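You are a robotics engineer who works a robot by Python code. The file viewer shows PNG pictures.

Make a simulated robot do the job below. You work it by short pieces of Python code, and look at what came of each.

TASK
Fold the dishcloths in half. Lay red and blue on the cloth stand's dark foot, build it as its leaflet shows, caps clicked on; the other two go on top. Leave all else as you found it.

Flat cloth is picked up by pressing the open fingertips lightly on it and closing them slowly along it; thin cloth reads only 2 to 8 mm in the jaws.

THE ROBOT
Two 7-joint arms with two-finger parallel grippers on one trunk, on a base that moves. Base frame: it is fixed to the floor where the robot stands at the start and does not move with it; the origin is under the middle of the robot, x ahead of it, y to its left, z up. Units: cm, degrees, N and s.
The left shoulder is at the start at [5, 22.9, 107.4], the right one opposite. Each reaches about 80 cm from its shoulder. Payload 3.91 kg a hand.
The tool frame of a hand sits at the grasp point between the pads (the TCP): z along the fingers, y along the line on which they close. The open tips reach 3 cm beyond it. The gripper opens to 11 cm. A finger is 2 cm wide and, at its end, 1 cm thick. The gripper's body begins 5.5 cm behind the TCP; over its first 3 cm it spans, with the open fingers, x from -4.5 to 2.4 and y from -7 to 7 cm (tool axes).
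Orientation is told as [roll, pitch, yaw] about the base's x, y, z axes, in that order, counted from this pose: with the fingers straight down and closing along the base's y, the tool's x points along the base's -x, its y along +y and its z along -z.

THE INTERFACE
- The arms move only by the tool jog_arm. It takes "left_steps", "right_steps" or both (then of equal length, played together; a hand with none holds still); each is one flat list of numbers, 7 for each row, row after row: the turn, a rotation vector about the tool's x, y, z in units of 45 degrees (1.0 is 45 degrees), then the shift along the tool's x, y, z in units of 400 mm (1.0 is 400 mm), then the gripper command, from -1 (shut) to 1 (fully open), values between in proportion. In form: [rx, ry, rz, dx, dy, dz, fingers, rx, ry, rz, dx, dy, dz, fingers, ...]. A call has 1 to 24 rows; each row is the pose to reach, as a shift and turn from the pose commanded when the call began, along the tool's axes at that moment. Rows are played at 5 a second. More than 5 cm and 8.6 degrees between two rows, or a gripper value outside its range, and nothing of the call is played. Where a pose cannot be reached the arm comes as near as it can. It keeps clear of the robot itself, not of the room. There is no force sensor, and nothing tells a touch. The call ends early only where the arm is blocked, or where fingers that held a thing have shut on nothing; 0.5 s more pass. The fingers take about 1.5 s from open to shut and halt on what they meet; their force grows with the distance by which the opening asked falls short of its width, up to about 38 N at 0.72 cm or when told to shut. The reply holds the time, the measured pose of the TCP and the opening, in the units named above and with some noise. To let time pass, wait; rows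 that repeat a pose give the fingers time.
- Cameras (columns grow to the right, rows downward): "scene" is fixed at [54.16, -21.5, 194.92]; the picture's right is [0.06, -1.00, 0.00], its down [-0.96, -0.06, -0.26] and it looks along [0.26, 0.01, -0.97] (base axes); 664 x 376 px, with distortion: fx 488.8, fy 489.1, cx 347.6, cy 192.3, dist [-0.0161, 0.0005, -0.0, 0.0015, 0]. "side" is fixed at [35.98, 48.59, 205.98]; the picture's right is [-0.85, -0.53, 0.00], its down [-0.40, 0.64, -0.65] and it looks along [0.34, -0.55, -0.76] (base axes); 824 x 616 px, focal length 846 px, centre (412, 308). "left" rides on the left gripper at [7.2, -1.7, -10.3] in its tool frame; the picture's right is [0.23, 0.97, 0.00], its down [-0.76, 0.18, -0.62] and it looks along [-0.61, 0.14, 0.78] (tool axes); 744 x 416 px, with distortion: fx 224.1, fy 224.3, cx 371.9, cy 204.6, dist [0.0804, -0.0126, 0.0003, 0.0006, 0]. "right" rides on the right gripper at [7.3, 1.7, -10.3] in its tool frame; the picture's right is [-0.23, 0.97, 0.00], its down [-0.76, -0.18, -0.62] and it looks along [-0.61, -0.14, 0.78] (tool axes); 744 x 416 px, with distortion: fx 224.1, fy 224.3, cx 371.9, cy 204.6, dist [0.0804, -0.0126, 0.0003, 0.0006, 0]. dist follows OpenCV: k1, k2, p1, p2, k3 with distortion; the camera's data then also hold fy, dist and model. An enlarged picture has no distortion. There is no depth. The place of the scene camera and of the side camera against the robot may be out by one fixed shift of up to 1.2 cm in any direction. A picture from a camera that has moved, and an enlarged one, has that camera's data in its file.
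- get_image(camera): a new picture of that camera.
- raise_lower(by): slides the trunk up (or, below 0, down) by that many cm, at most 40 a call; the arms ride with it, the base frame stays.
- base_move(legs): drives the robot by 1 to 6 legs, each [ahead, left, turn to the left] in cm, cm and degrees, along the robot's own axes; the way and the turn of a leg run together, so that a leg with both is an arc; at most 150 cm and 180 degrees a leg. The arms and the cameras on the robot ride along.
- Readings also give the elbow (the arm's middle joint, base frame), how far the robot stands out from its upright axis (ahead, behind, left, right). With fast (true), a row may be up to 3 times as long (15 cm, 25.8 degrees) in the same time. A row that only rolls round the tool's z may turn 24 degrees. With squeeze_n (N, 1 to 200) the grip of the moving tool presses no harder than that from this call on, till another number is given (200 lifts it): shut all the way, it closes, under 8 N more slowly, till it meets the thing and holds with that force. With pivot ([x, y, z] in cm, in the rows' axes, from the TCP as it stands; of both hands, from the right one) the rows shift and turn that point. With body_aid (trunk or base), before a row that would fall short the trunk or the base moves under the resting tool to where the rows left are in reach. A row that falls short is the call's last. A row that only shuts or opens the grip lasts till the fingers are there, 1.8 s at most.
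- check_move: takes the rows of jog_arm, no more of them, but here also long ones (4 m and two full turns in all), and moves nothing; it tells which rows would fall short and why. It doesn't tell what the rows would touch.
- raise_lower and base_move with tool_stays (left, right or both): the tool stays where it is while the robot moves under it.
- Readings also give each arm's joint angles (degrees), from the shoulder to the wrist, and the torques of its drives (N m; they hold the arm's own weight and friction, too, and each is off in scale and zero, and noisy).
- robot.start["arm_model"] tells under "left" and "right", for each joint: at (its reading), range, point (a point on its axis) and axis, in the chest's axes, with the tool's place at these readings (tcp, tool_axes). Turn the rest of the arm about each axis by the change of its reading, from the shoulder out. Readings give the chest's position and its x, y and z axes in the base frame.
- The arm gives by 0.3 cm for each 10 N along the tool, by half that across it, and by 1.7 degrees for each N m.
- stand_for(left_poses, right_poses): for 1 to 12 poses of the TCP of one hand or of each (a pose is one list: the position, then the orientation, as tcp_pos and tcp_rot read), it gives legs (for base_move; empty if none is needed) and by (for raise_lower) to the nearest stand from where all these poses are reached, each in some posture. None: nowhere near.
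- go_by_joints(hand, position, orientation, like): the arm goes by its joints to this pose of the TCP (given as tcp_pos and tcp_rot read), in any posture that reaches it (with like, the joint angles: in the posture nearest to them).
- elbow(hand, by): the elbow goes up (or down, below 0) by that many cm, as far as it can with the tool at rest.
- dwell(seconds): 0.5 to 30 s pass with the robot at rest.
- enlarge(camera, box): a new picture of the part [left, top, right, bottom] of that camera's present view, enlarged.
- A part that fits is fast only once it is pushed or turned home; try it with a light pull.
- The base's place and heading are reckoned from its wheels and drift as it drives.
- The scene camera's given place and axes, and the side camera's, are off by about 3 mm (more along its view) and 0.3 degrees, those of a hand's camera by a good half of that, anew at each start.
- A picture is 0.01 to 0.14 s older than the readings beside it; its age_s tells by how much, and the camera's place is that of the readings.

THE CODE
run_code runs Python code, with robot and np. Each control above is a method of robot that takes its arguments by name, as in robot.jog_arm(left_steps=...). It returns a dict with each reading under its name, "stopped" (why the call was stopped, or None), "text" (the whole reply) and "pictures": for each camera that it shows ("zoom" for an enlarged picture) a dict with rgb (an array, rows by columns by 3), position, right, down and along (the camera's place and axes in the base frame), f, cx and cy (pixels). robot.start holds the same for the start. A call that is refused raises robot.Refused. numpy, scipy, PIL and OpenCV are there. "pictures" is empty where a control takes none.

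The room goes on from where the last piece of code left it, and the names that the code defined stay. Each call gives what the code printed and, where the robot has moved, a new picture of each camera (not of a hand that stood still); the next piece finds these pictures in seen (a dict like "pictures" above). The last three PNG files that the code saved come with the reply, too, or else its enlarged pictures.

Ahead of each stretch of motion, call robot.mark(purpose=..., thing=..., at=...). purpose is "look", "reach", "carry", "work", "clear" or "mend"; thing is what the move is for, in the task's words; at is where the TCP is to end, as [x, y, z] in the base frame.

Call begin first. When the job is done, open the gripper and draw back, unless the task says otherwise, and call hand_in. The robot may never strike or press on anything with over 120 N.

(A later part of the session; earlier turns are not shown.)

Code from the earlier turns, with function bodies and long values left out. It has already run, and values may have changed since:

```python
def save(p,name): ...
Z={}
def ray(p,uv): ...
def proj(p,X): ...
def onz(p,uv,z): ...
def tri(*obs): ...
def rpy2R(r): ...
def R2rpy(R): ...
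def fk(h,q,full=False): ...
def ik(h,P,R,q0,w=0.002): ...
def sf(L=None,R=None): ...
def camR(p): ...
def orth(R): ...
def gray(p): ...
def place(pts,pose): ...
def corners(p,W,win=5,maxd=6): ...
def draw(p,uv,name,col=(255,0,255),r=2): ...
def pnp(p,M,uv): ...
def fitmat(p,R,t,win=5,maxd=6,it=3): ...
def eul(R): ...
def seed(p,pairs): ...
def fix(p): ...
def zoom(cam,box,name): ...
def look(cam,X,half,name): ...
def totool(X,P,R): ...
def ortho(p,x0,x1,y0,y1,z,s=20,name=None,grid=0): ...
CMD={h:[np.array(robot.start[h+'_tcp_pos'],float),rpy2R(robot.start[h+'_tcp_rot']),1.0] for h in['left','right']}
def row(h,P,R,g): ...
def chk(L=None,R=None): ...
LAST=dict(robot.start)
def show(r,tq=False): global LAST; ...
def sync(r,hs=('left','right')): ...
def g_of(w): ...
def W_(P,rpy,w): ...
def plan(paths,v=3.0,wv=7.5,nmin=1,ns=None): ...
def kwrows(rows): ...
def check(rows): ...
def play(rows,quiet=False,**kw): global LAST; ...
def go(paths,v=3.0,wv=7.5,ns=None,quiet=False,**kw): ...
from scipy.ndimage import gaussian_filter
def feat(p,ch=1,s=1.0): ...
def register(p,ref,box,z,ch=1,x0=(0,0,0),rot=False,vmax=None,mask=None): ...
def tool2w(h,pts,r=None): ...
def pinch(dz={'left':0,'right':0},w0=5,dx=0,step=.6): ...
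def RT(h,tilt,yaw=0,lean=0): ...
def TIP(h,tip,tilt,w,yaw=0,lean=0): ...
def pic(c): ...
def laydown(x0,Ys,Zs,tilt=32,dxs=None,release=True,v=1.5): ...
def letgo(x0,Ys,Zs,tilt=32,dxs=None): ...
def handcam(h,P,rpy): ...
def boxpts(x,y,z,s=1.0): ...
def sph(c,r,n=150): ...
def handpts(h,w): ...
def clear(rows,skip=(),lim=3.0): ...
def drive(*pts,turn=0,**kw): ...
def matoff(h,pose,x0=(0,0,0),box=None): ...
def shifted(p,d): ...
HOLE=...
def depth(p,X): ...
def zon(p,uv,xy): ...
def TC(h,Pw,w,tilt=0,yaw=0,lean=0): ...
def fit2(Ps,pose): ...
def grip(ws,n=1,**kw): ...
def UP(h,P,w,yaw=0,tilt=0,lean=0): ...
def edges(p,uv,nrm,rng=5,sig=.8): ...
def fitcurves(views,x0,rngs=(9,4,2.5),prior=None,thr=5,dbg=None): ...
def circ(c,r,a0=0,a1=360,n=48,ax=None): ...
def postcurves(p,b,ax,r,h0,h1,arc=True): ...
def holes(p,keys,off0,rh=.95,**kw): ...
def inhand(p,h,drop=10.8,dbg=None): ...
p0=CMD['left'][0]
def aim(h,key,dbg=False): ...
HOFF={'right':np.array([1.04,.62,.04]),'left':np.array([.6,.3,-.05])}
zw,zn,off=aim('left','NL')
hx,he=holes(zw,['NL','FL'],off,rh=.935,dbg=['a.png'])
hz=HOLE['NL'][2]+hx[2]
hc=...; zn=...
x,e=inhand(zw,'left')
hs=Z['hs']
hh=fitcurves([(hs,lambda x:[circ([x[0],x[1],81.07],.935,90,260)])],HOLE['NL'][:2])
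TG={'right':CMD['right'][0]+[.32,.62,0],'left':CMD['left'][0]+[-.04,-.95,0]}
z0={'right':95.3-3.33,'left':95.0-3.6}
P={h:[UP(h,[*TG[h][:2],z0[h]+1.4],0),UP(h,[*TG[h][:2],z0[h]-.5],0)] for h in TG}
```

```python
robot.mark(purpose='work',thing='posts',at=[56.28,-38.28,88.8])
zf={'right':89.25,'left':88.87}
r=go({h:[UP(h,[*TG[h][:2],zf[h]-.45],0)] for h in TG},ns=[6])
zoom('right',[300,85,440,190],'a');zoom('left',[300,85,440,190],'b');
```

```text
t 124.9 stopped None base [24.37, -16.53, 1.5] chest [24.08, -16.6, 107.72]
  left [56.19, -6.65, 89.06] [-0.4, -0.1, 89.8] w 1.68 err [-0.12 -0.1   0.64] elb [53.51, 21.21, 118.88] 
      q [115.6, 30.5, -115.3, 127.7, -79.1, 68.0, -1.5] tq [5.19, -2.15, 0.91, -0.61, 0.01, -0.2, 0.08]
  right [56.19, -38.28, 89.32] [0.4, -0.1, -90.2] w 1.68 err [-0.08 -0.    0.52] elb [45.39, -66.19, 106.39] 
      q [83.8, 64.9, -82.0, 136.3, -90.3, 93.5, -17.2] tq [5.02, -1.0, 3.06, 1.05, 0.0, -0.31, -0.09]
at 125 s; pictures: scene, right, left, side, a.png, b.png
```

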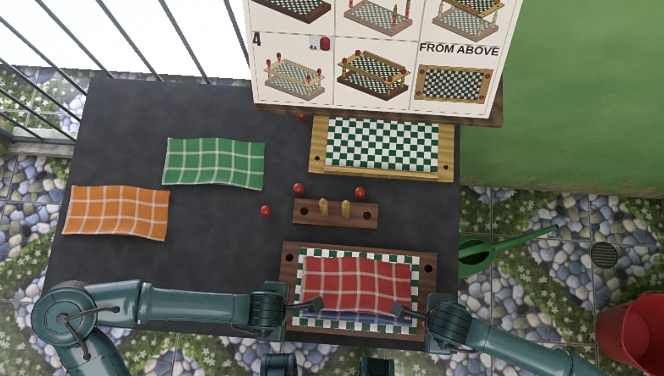

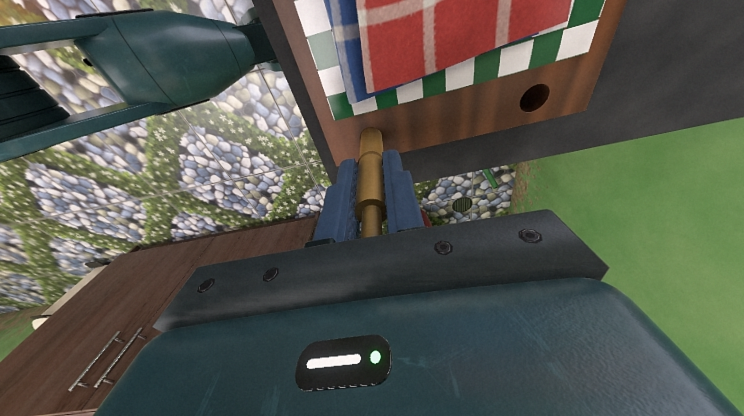

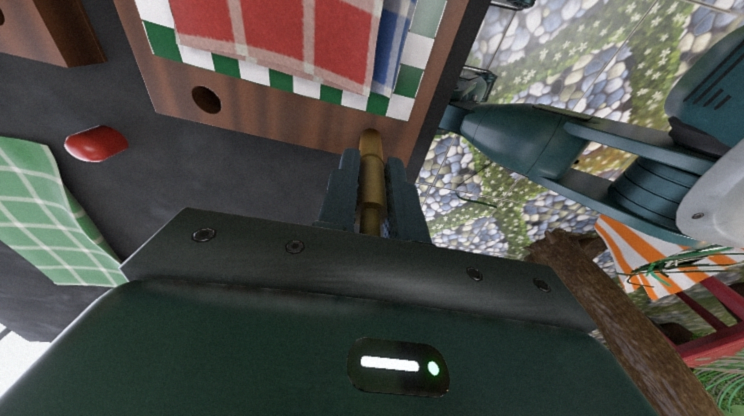

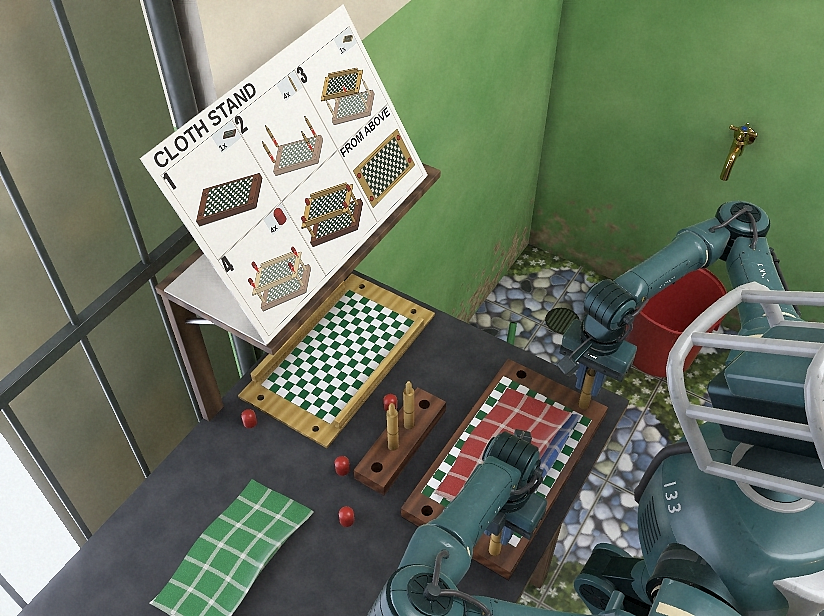

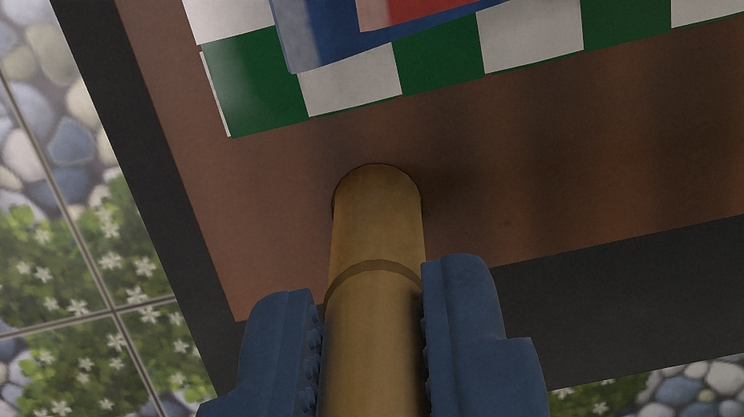

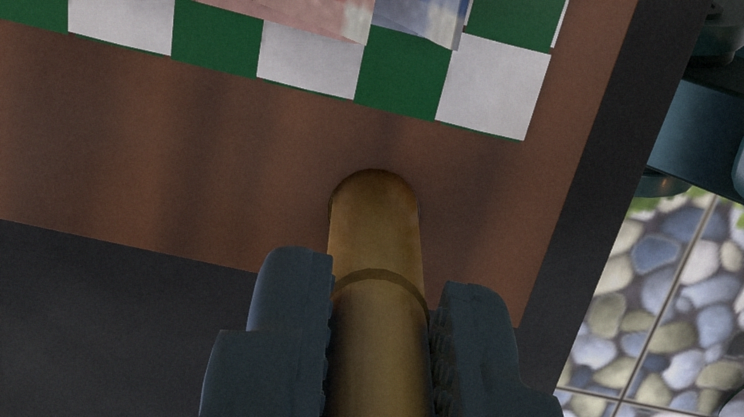

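```python
zc={h:LAST[h+'_tcp_pos'][2] for h in TG}
robot.mark(purpose='work',thing='posts',at=[56.28,-38.28,88.2])
r=go({h:[UP(h,[*TG[h][:2],zc[h]-1.15],0)] for h in TG},ns=[2])
zoom('right',[300,85,440,190],'a')
r=go({h:[UP(h,[*TG[h][:2],zc[h]+.25],0)] for h in TG},ns=[3])
zoom('right',[300,85,440,190],'b');zoom('left',[300,85,440,190],'c');
```

```text
t 125.5 stopped None base [24.37, -16.54, 1.5] chest [23.97, -16.59, 107.72]
  left [56.14, -6.64, 89.05] [-0.7, 0.0, 89.8] w 1.68 err [-0.17 -0.09  1.14] elb [53.59, 21.19, 118.92] 
      q [115.6, 30.5, -115.3, 127.8, -79.5, 67.9, -1.3] tq [2.79, -1.92, -1.08, 0.4, 0.08, -0.32, -0.02]
  right [56.17, -38.25, 89.31] [0.6, -0.2, -90.2] w 1.68 err [-0.1   0.03  1.14] elb [45.4, -66.2, 106.29] 
      q [83.7, 64.8, -81.9, 136.2, -90.6, 93.6, -17.2] tq [0.86, -0.74, -0.28, 1.0, -0.1, -0.57, -0.16]
t 127.3 stopped None base [24.37, -16.54, 1.5] chest [24.22, -16.65, 107.65]
  left [56.21, -6.59, 89.38] [-0.2, 0.0, 89.8] w 1.68 err [-0.1  -0.04  0.07] elb [53.4, 21.4, 118.89] 
      q [115.9, 31.0, -114.7, 127.8, -78.3, 68.6, -1.8] tq [8.01, -1.13, 3.34, -1.26, 0.08, 0.14, 0.1]
  right [56.24, -38.25, 89.57] [0.1, -0.2, -90.2] w 1.68 err [-0.03  0.03  0.  ] elb [45.49, -66.2, 106.41] 
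      q [84.1, 64.6, -81.4, 136.3, -89.6, 94.3, -16.9] tq [8.62, -1.41, 5.21, 1.29, 0.21, -0.37, -0.09]
at 127 s; pictures: scene, left, side, a.png, b.png, c.png
```

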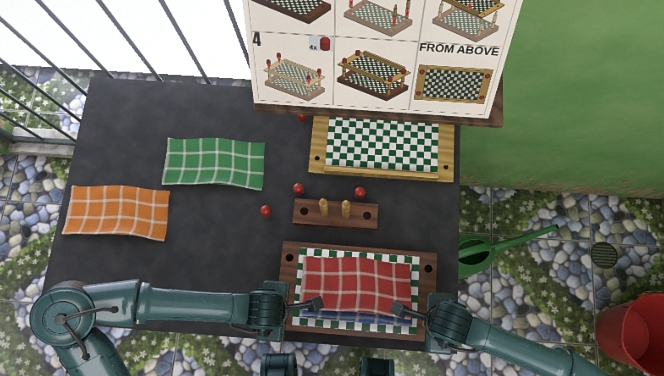

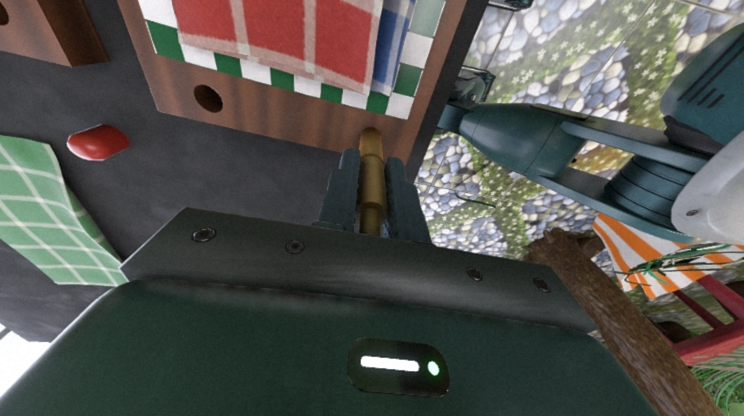

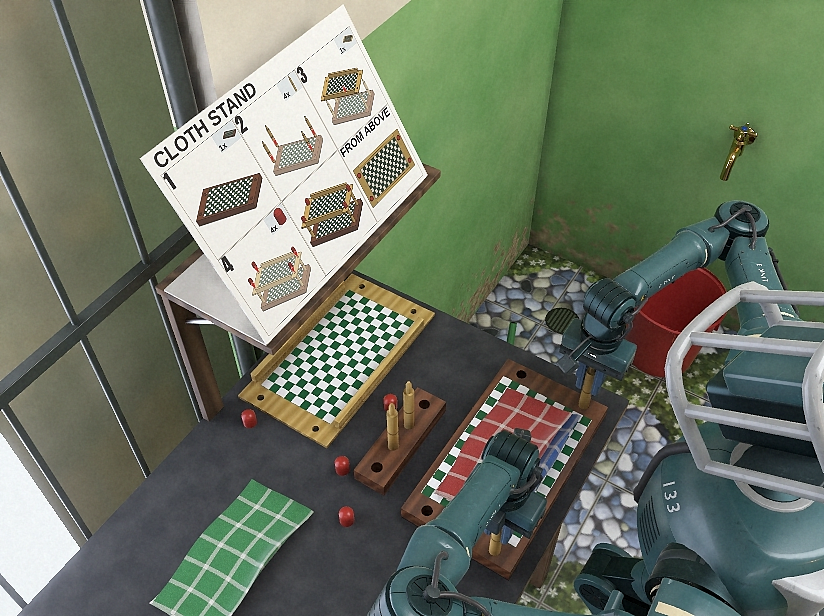

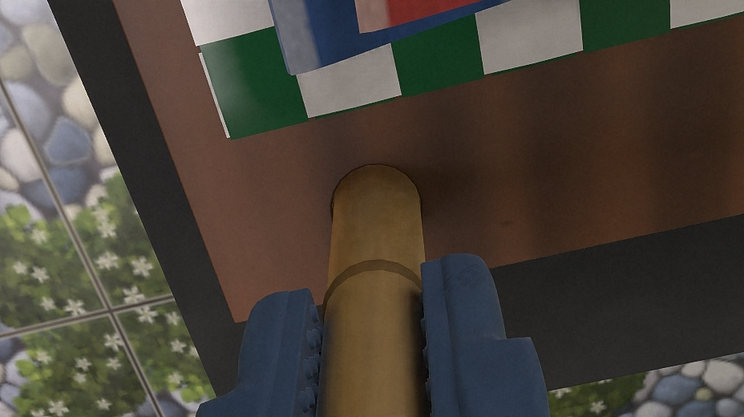

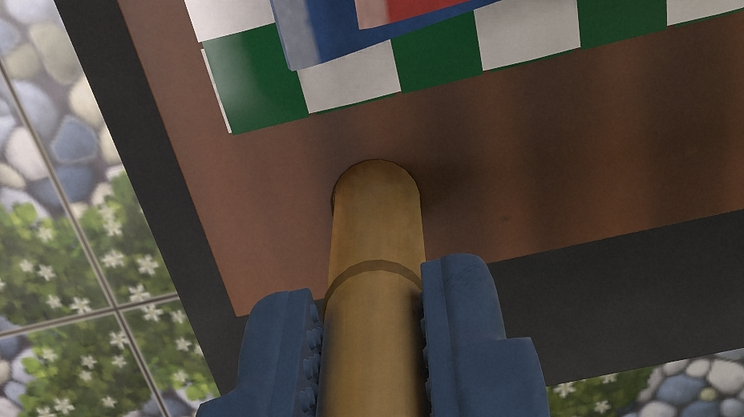

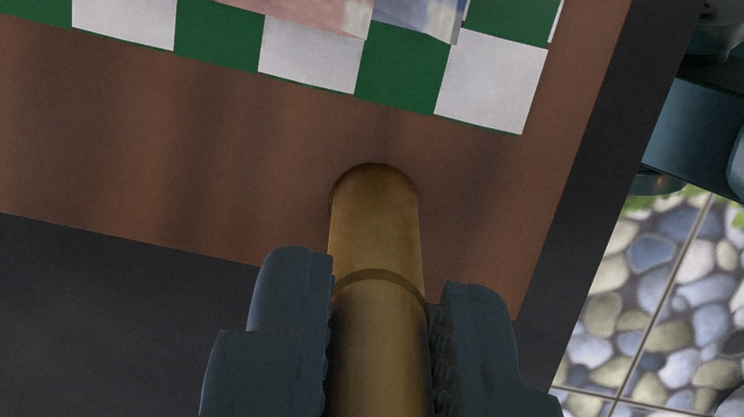

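```python
robot.mark(purpose='work',thing='posts',at=[56.28,-38.28,89.1])
r=go({h:[UP(h,[*TG[h][:2],zc[h]-.2],0)] for h in TG},ns=[1],quiet=True)
robot.mark(purpose='clear',thing='posts',at=[56.3,-35,91])
r=go({h:[UP(h,[*TG[h][:2],zc[h]-.05],4.6)] for h in TG},ns=[3],quiet=True)
robot.mark(purpose='reach',thing='post',at=[79.95,-18.25,89.3])
P={'right':[UP('right',[56.3,-34.9,91.3],5),UP('right',[66,-29,91.5],5),UP('right',[79.2,-23.6,90.7],5),UP('right',[79.95,-21.5,90.2],5)],
   'left':[UP('left',[56.3,-10,91],5),UP('left',[62,-8.5,91.3],5),UP('left',[70,-4,91],5),UP('left',[71,-3.7,91],5)]}
r=go(P,v=[1.3,3,3,1.5])
zoom('right',[280,20,480,170],'hr');
```

```text
t 132.5 stopped None base [24.37, -16.53, 1.5] chest [24.24, -16.61, 107.54]
  left [70.92, -3.78, 91.02] [0.0, -0.1, 89.8] w 4.88 err [-0.08 -0.08  0.02] elb [54.69, 20.51, 116.88] 
      q [111.2, 29.1, -113.7, 96.7, -72.7, 75.6, -30.2] tq [9.82, -0.42, 3.89, -1.82, 0.04, 0.11, 0.0]
  right [79.94, -21.42, 90.1] [0.0, 0.2, -90.1] w 4.92 err [-0.01  0.08 -0.1 ] elb [60.49, -44.29, 106.88] 
      q [88.4, 14.2, -84.1, 66.3, -93.6, 94.3, -36.5] tq [16.54, -0.92, 6.29, 1.55, 0.09, -0.13, -0.1]
at 133 s; pictures: scene, right, left, side, hr.png
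```

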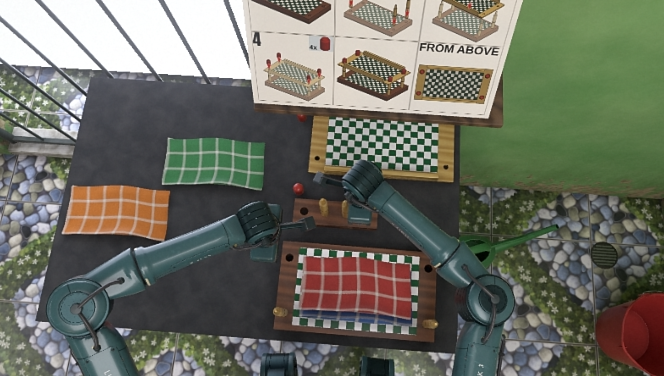

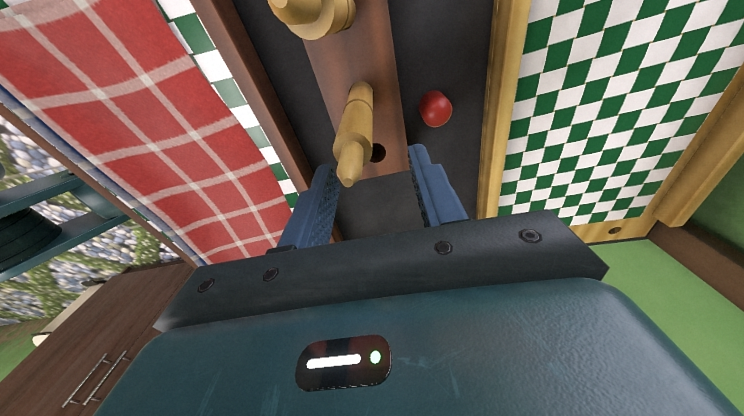

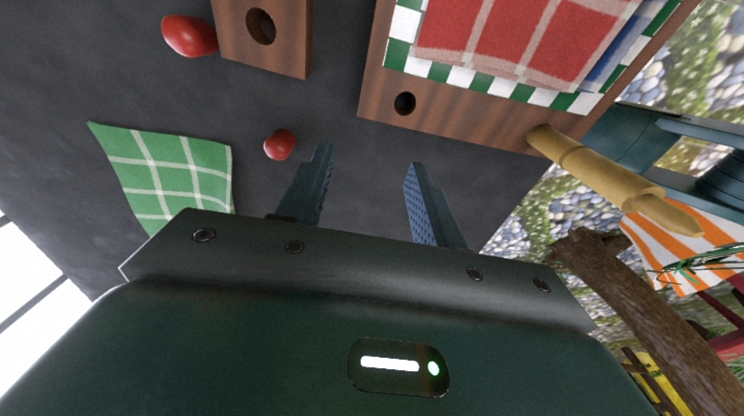

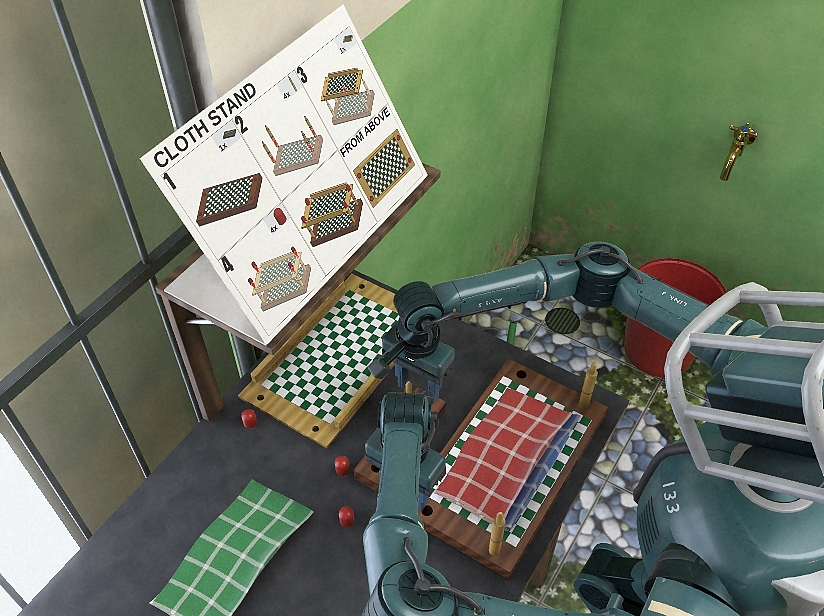

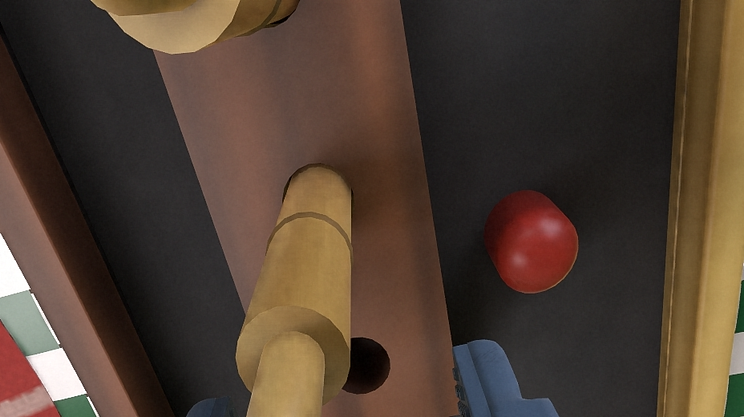

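```python
hr=Z['hr'];pp=[onz(hr,uv,z+.12) for uv,z in[((292,362),90.72),((318,197),80.75)]];print(pp);t=np.mean(pp,0)
assert abs(t[0]-80)<.4 and abs(t[1]+18.25)<.4
robot.mark(purpose='reach',thing='post',at=[float(t[0]),float(t[1]),89.3])
r=go({'right':[UP('right',[t[0]-.07,t[1],89.3],3.6)]},ns=[3],quiet=True)
r=grip({'right':0},quiet=True);print(r['right_gripper_width'])
robot.mark(purpose='carry',thing='post',at=[68.6,-38.4,89.3])
Lh=tuple(CMD['left']);p0=CMD['right'][0]
P={'right':[UP('right',p0+[0,0,3.9],0),UP('right',p0+[-.5,-1.5,5.9],0),UP('right',[73,-33,95.6],0),UP('right',[68.65,-39.5,95.3],0)],
   'left':[Lh,Lh,UP('left',[78.5,-7,90.7],5),UP('left',[80.0,-10.3,90.2],5)]}
r=go(P,v=[1.3,1.3,3.0,2.2])
zoom('left',[280,20,480,170],'hl')
zw,zn,off=aim('right','FR');print(off)
```

```text
[array([ 79.81, -18.33,  90.84]), array([ 79.88, -18.16,  80.87])]
1.68
t 137.7 stopped None base [24.37, -16.53, 1.5] chest [24.23, -16.61, 107.54]
  left [79.92, -10.31, 90.22] [0.0, -0.1, 89.9] w 4.88 err [-0.08 -0.01  0.02] elb [58.8, 10.49, 113.8] 
      q [102.9, 9.7, -110.3, 63.5, -70.4, 80.1, -41.8] tq [11.53, 0.31, 3.31, -1.57, 0.03, 0.01, 0.12]
  right [68.58, -39.46, 95.25] [0.2, 0.1, -90.1] w 1.68 err [-0.07  0.04 -0.05] elb [50.38, -62.59, 108.01] 
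      q [89.9, 53.6, -77.5, 107.5, -86.3, 101.6, -34.1] tq [11.99, -1.53, 6.61, 0.68, 0.16, 0.02, -0.19]
[0.99 0.84 0.04]
at 138 s; pictures: scene, right, left, side, hl.png, w_right.png, n_right.png
```

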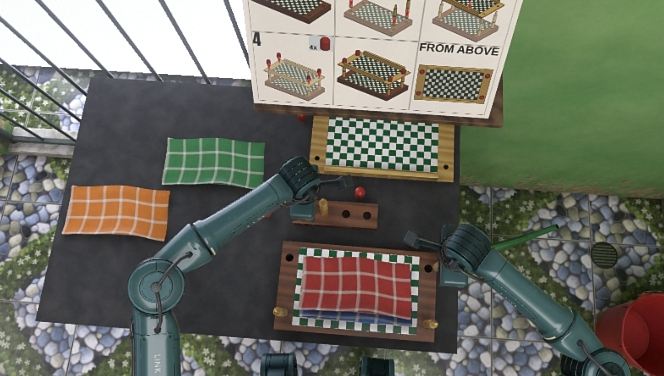

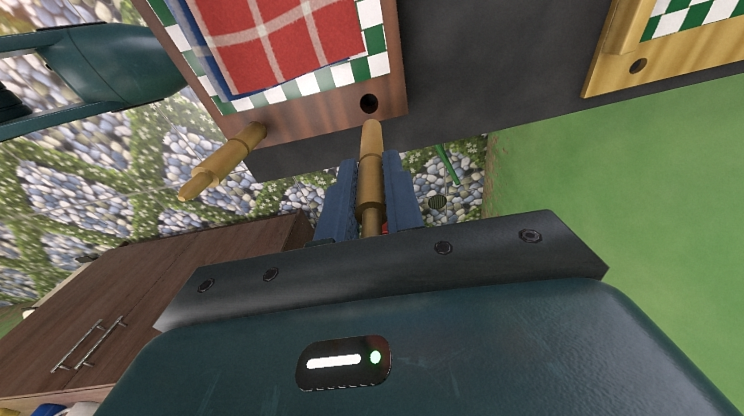

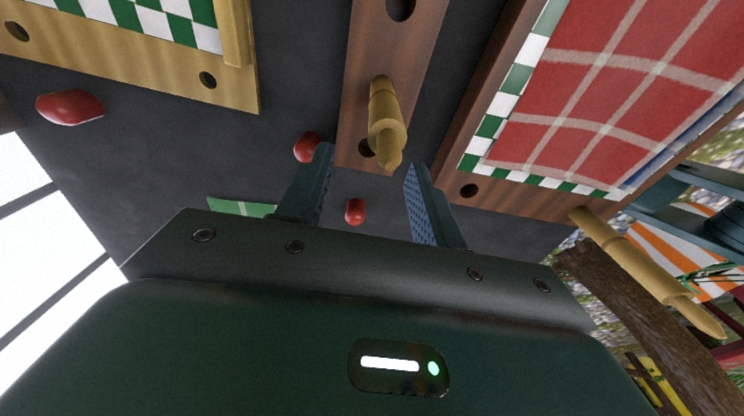

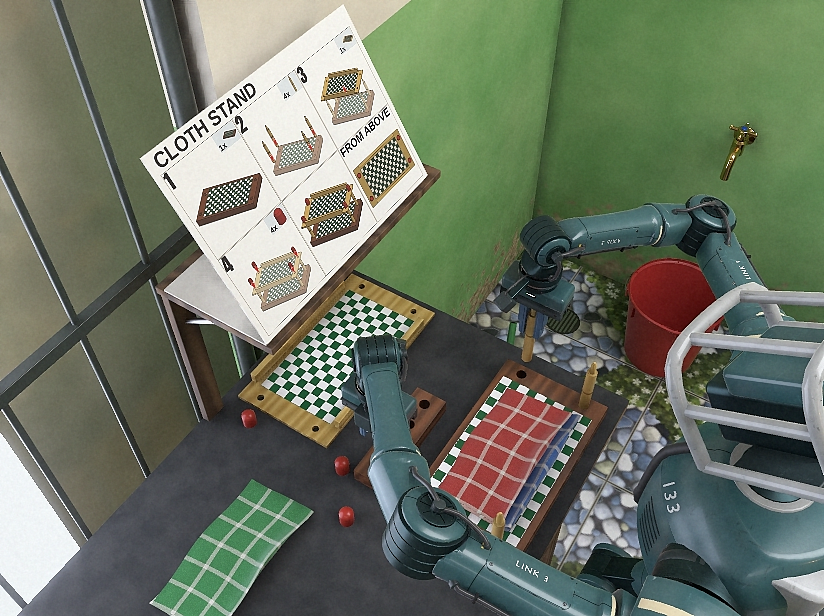

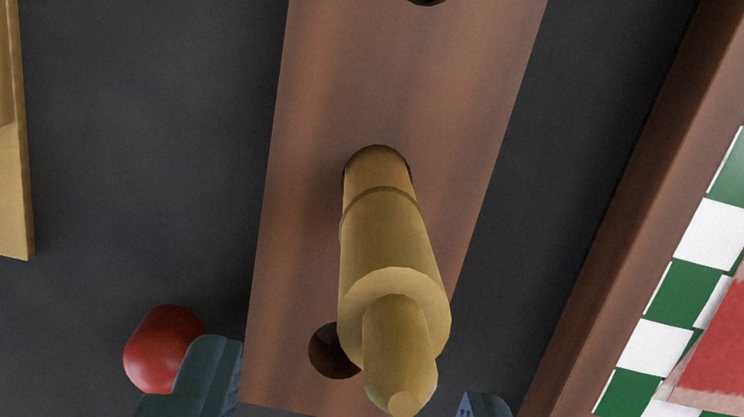

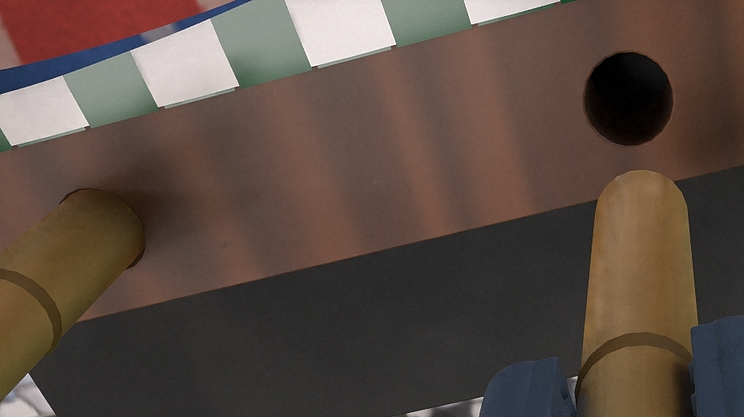

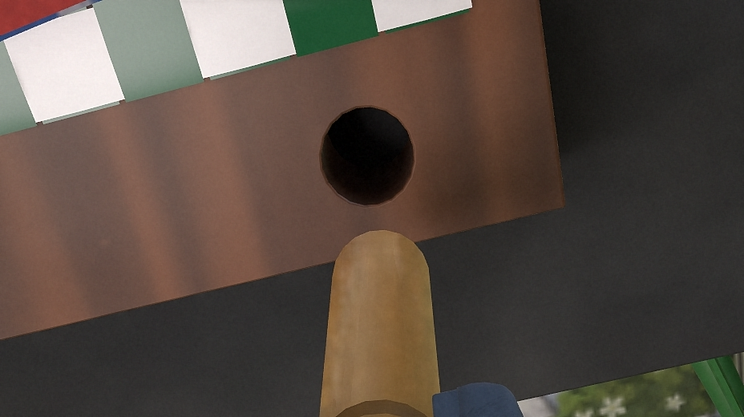

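```python
def delta(h,key,zn,off,drop):
    x,e=inhand(zn,h,drop=drop);hz=HOLE[key][2]+HOFF[h][2]
    hc=fitcurves([(zn,lambda x:[circ([x[0],x[1],hz],x[2])])],np.r_[(HOLE[key]+off)[:2],.935])
    print(h,'post',x[:3]-LAST[h+'_tcp_pos'],np.degrees(x[3:]),round(e,2),'hole-post',hc[0][:2]-x[:2],round(hz-x[2],2),'r',round(hc[0][2],3))
    return np.r_[hc[0][:2]-x[:2],hz-x[2]]
dR=delta('right','FR',zn,off,10.55);dR2=delta('right','FR',zw,off,10.55)
hl=Z['hl'];pp=[onz(hl,uv,z) for uv,z in[((394,326),90.72),((404,405),93.45),((378,180),80.75)]];print(pp);t=np.mean(pp,0)
assert abs(t[0]-80)<.4 and abs(t[1]+13.85)<.4
robot.mark(purpose='reach',thing='post',at=[float(t[0]),float(t[1]),88.95])
r=go({'left':[UP('left',[t[0]-.04,t[1],88.95],3.6)]},ns=[3],quiet=True)
r=grip({'left':0},quiet=True);print(r['left_gripper_width'])
robot.mark(purpose='carry',thing='post',at=[68.7,-6.5,89])
p0=CMD['left'][0]
r=go({'left':[UP('left',p0+[0,0,3.9],0),UP('left',p0+[-1.2,1,5.9],0),UP('left',[68.75,-5.5,95.0],0)]},v=[1.3,1.3,2.6])
zw,zn,off=aim('left','FL');print(off)
dL=delta('left','FL',zn,off,10.35);dL2=delta('left','FL',zw,off,10.35)
```

```text
right post [  0.05  -0.09 -10.66] [-0.11 -0.03] 0.1 hole-post [0.03 1.27] -3.48 r 0.937
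right post [  0.05  -0.09 -10.65] [-0.1   0.04] 0.09 hole-post [0.03 1.27] -3.48 r 0.938
[array([ 80.05, -13.79,  90.72]), array([ 80.11, -13.91,  93.45]), array([ 79.98, -13.84,  80.75])]
1.68
t 141.9 stopped None base [24.37, -16.54, 1.5] chest [24.25, -16.64, 107.53]
  left [68.64, -5.52, 95.0] [-0.1, 0.0, 89.8] w 1.68 err [-0.11 -0.02  0.  ] elb [53.92, 20.2, 119.11] 
      q [115.8, 28.6, -110.9, 100.2, -69.0, 78.9, -26.3] tq [9.35, -1.16, 4.0, -2.13, 0.28, 0.22, -0.01]
  right [68.63, -39.47, 95.23] [0.1, 0.1, -90.2] w 1.68 err [-0.02  0.03 -0.07] elb [50.41, -62.61, 107.89] 
      q [90.0, 53.5, -77.5, 107.4, -86.3, 101.7, -34.0] tq [12.13, -1.42, 6.77, 1.02, 0.07, 0.0, -0.12]
[ 0.64  0.5  -0.05]
left post [  0.15   0.14 -10.41] [-0.06 -0.35] 0.11 hole-post [-0.02 -1.05] -3.58 r 0.941
left post [  0.15   0.13 -10.4 ] [-0.03 -0.42] 0.09 hole-post [-0.02 -1.04] -3.59 r 0.94
at 142 s; pictures: scene, left, side, w_left.png, n_left.png
```

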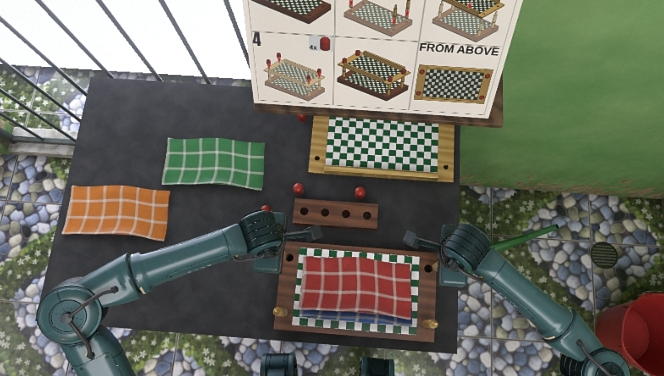

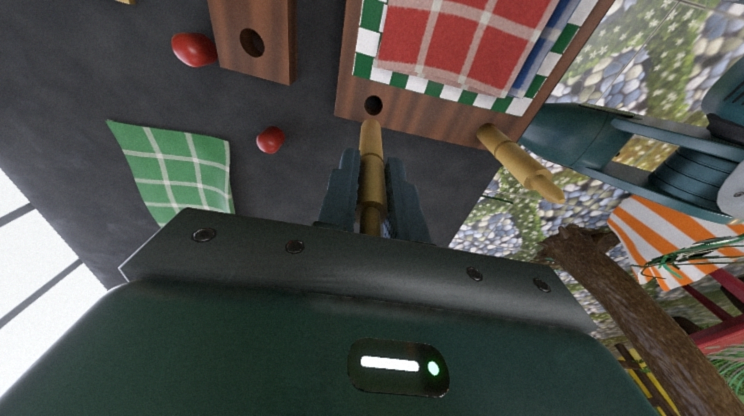

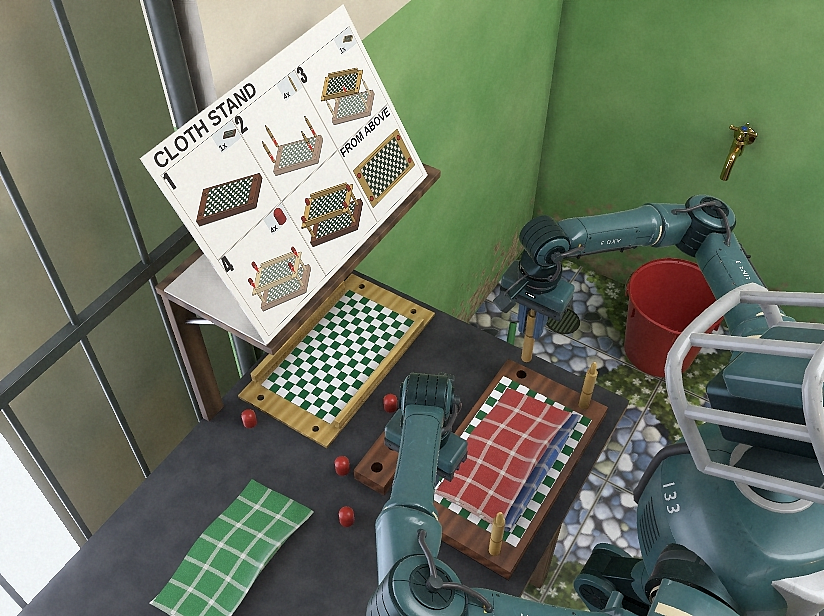

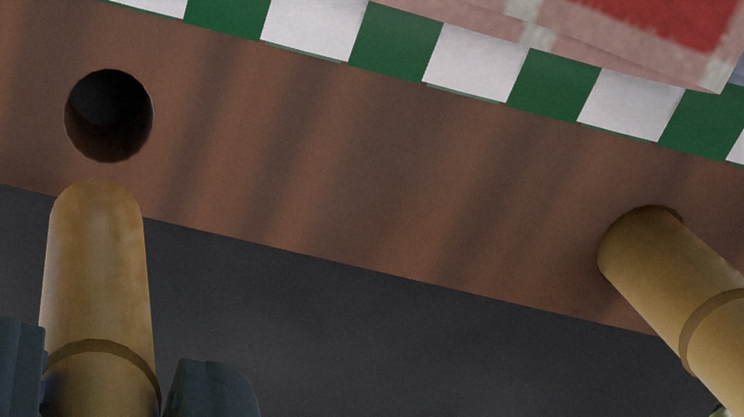

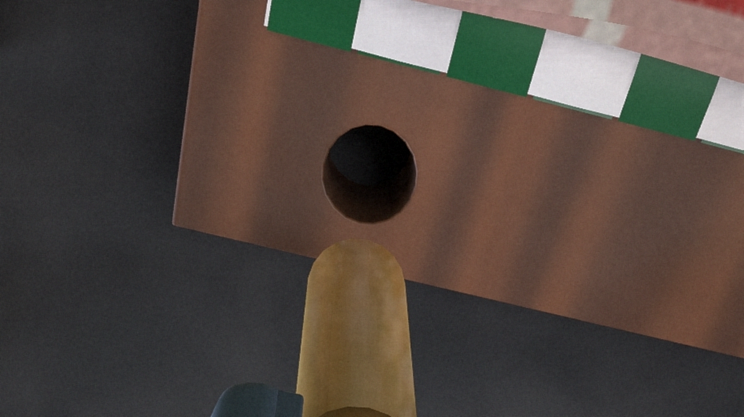

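```python
robot.mark(purpose='carry',thing='posts',at=[68.68,-38.23,89.2])
TG={'right':CMD['right'][0]+[dR[0]-.02,dR[1],0],'left':CMD['left'][0]+[dL[0]+.01,dL[1]-.02,0]}
z0={'right':95.3+dR[2],'left':95.0+dL[2]}
r=go({h:[UP(h,[*TG[h][:2],z0[h]+1.3],0),UP(h,[*TG[h][:2],z0[h]-.55],0)] for h in TG},ns=[3,4],quiet=True)
e=[r[h+'_tcp_pos'][2]-CMD[h][0][2] for h in['left','right']];print(e)
if max(e)<.2:
    robot.mark(purpose='work',thing='posts',at=[68.68,-38.23,88.4])
    r=go({h:[UP(h,[*TG[h][:2],zc[h]+.1],0),UP(h,[*TG[h][:2],zc[h]-1.0],0)] for h in TG},ns=[4,2])
    zoom('right',[300,85,440,190],'a');zoom('left',[300,85,440,190],'b');
```

```text
[np.float64(0.0010211718665260605), np.float64(-0.06437132730287942)]
t 145.1 stopped None base [24.37, -16.53, 1.5] chest [24.01, -16.6, 107.74]
  left [68.56, -6.63, 89.03] [-0.4, -0.1, 89.8] w 1.68 err [-0.18 -0.06  0.97] elb [55.71, 19.0, 116.4] 
      q [109.2, 26.0, -113.9, 100.4, -75.4, 72.6, -23.0] tq [4.51, -1.92, 0.59, -0.39, 0.01, -0.58, 0.11]
  right [68.56, -38.14, 89.2] [0.6, 0.1, -90.2] w 1.68 err [-0.1   0.09  0.88] elb [50.72, -62.29, 105.89] 
      q [84.0, 52.6, -81.9, 108.7, -92.6, 94.1, -32.6] tq [4.54, -1.13, 1.49, 1.42, 0.03, -0.53, -0.16]
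at 145 s; pictures: scene, right, left, side, a.png, b.png
```

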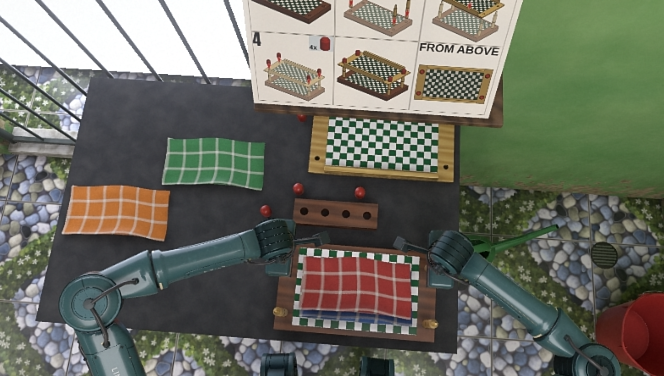

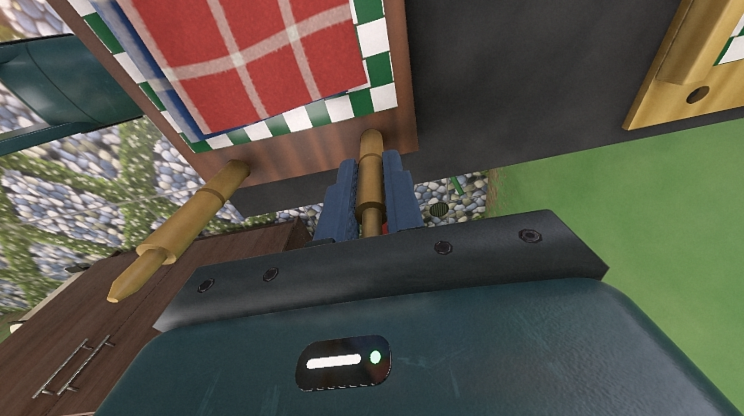

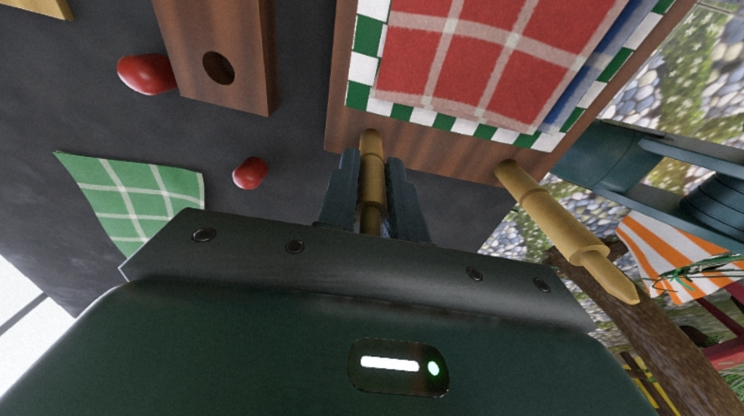

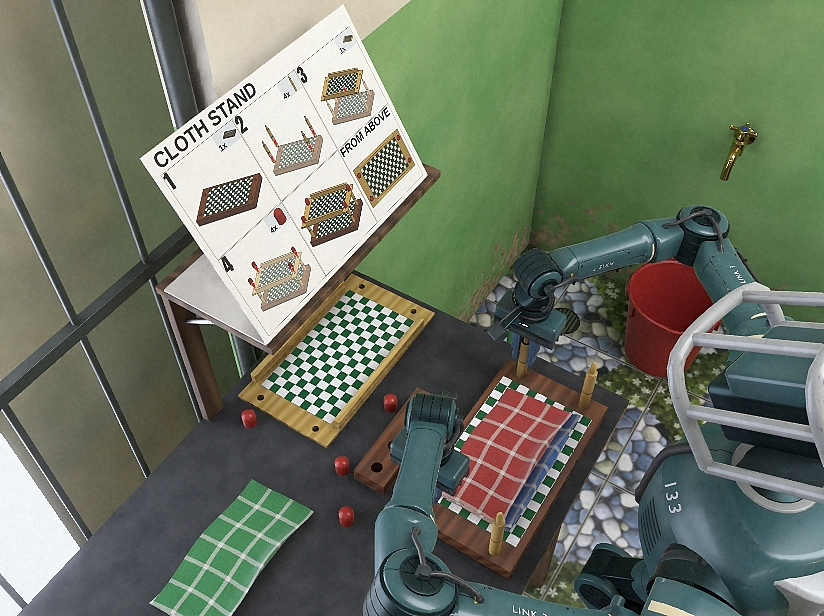

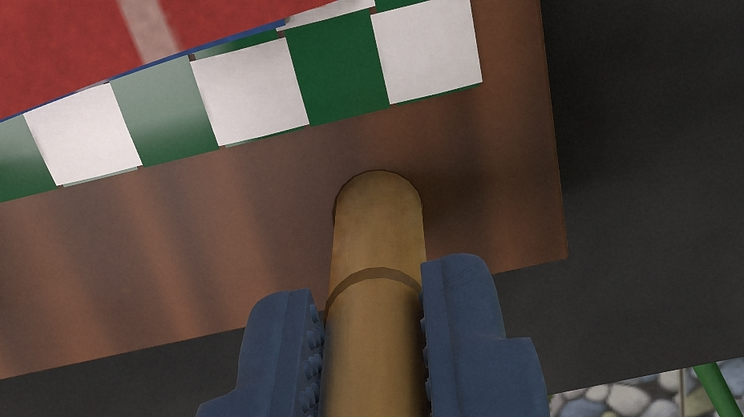

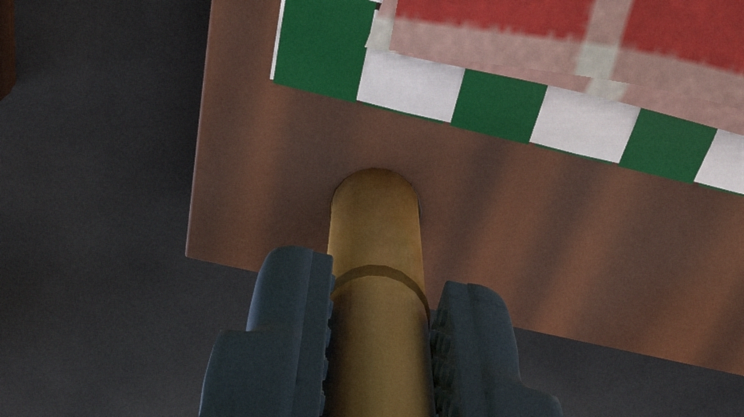

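```python
robot.mark(purpose='clear',thing='posts',at=[68.7,-35,90.5])
zz={h:LAST[h+'_tcp_pos'][2] for h in TG}
r=go({h:[UP(h,[*TG[h][:2],zz[h]-.1],0),UP(h,[*TG[h][:2],zz[h]],4.6)] for h in TG},ns=[1,3],quiet=True)
robot.mark(purpose='reach',thing='shelf of the cloth stand',at=[91,-37,82])
P={'right':[UP('right',[68.7,-35,90.4],4.6),UP('right',[75,-34.6,90],4.2),UP('right',[81.5,-36.4,86.6],3.6)],
   'left':[UP('left',[68.75,-9.8,90.2],4.6),UP('left',[75,-12.4,89.7],4.2),UP('left',[81.5,-14.8,86.3],3.6)]}
r=go(P,v=[1.3,2.5,2.5],quiet=True)
r=drive((31,-17.2))
zoom('right',[250,0,650,224],'hr');zoom('left',[100,0,500,224],'hl');
```

```text
t 150.1 stopped None base [30.99, -17.51, 1.5] chest [30.94, -17.31, 107.59]
  left [88.09, -15.61, 86.28] [0.0, -0.1, 89.8] w 3.6 err [0. 0. 0.] elb [66.19, 4.3, 110.58] 
      q [96.8, -0.5, -110.9, 50.3, -71.2, 78.7, -44.0] tq [12.14, 0.2, 3.06, -1.74, 0.17, 0.12, 0.01]
  right [88.17, -37.12, 86.55] [-0.1, 0.0, -90.3] w 3.56 err [0. 0. 0.] elb [63.8, -54.68, 104.89] 
      q [83.8, 33.0, -83.0, 71.5, -96.1, 91.8, -50.2] tq [15.94, -0.59, 6.67, 1.61, 0.1, -0.02, -0.15]
at 150 s; pictures: scene, right, left, side, hr.png, hl.png
```

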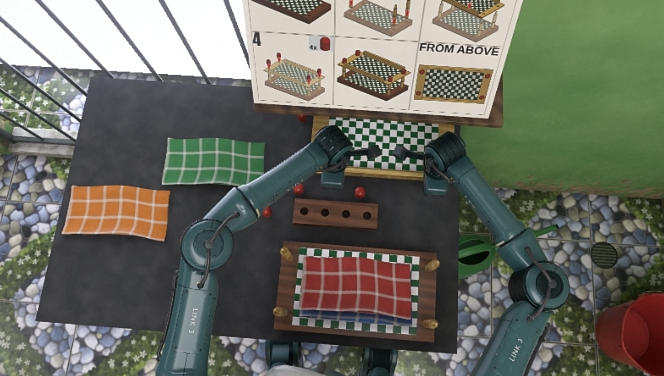

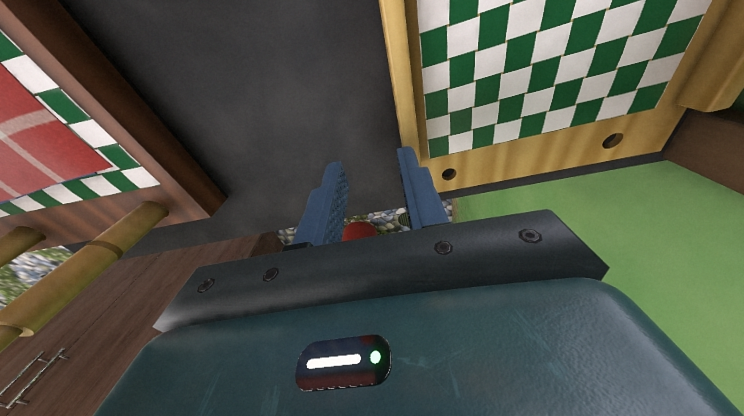

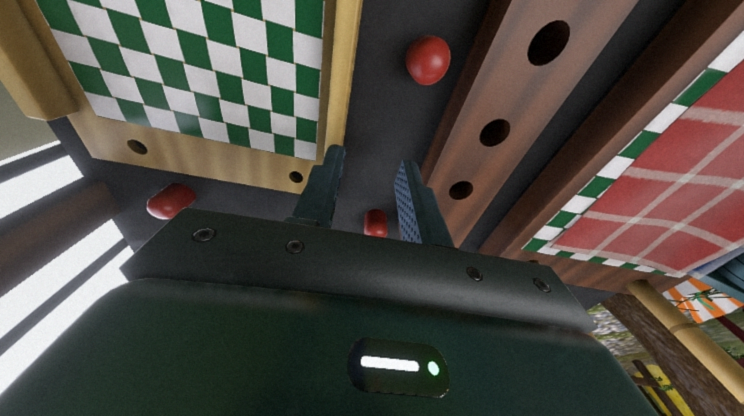

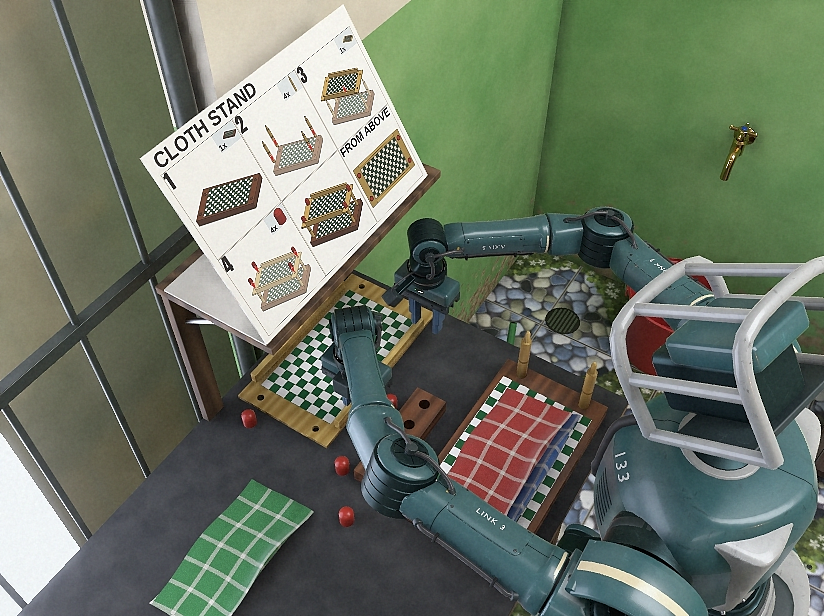

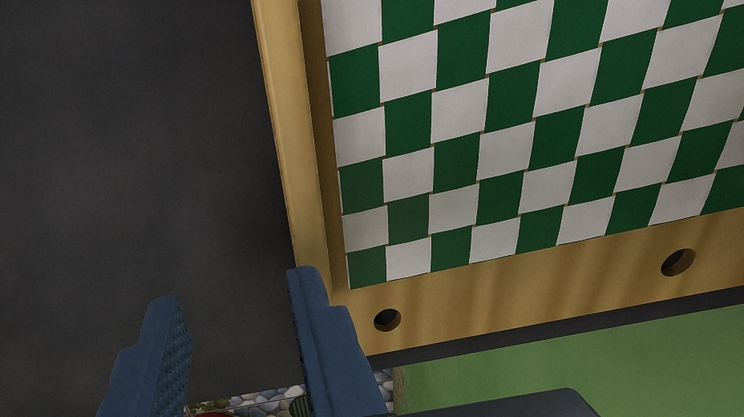

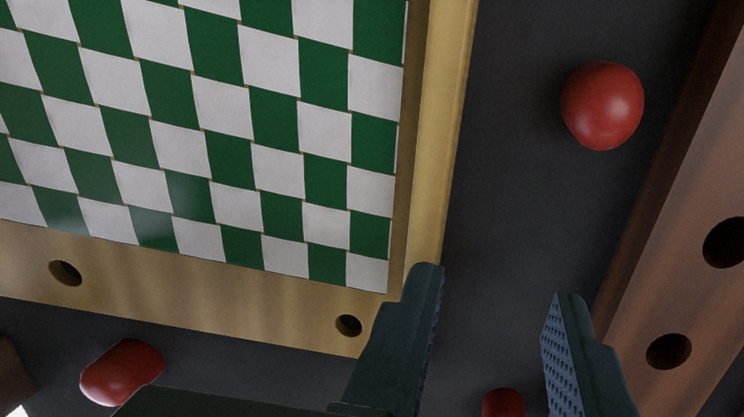

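```python
SH={}
for k,(a,b) in dict(NL=((130,225.5),(349,531)),NR=((579.5,256.5),(666.5,150))).items():
    c0=tri(('c_shelf',a),('s_shelf',b))[0]
    x,e,n=fitcurves([(Z['c_shelf'],lambda x:[circ(x[:3],x[3])]),(Z['s_shelf'],lambda x:[circ(x[:3],x[3])])],np.r_[c0,.65],rngs=(3,2));SH[k]=x[:3];print(k,np.round(x,3),e)
zs_=(SH['NL'][2]+SH['NR'][2])/2
for k,b in dict(FL=(171,430),FR=(498.5,69.5)).items():
    c0=onz(Z['s_shelf'],b,zs_);x,e,n=fitcurves([(Z['s_shelf'],lambda x:[circ([x[0],x[1],zs_],x[2])])],np.r_[c0[:2],.65],rngs=(3,2));SH[k]=np.r_[x[:2],zs_];print(k,np.round(x,3),e)
def shelfholes(p,keys,uvs,z):
    c=[onz(p,uv,z) for uv in uvs]
    x,e,n=fitcurves([(p,lambda x:[circ([x[0],x[1],x[4]],.65),circ([x[2],x[3],x[4]],.65)])],np.r_[c[0][:2],c[1][:2],z],rngs=(3,2),prior=lambda x:(np.hypot(x[0]-x[2],x[1]-x[3])-12.4)*200)
    return np.r_[x[:2],x[4]],np.r_[x[2:4],x[4]]
a,b=shelfholes(Z['hr'],0,[(387.5,320),(678,262)],78.7);oR=a-SH['NR'];print('R',oR,b-SH['FR'])
a,b=shelfholes(Z['hl'],0,[(348.5,325.5),(65,273)],78.5);oL=a-SH['NL'];print('L',oL,b-SH['FL'])
print('rail R',onz(Z['hr'],(251,5),80.8+oR[2]),onz(Z['hr'],(298,5),80.8+oR[2]),onz(Z['hr'],(294,255),80.8+oR[2]))
print('rail L',onz(Z['hl'],(478,5),80.8+oL[2]),onz(Z['hl'],(430,5),80.8+oL[2]),onz(Z['hl'],(443,255),80.8+oL[2]))
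look('scene',[62,-8,90],56,'a');look('scene',[62,-38,90],56,'b');look('side',[62,-39,88],69,'c');
```

```text
NL [ 93.66 -11.17  78.58   0.64] 0.2626280479282399
NR [ 93.39 -43.34  78.62   0.64] 0.19438468901648442
FL [106.06 -11.26   0.64] 0.08940621488025229
FR [105.81 -43.45   0.64] 0.08841887515595569
R [ 1.07  1.06 -0.32] [ 1.25  1.23 -0.3 ]
L [ 0.69  1.18 -0.67] [ 0.91  1.33 -0.69]
rail R [ 90.46 -29.42  80.48] [ 91.75 -29.73  80.48] [ 90.51 -37.02  80.48]
rail L [ 90.42 -23.23  80.13] [ 91.76 -22.93  80.13] [ 90.27 -15.64  80.13]
at 150 s; pictures: a.png, b.png, c.png
```

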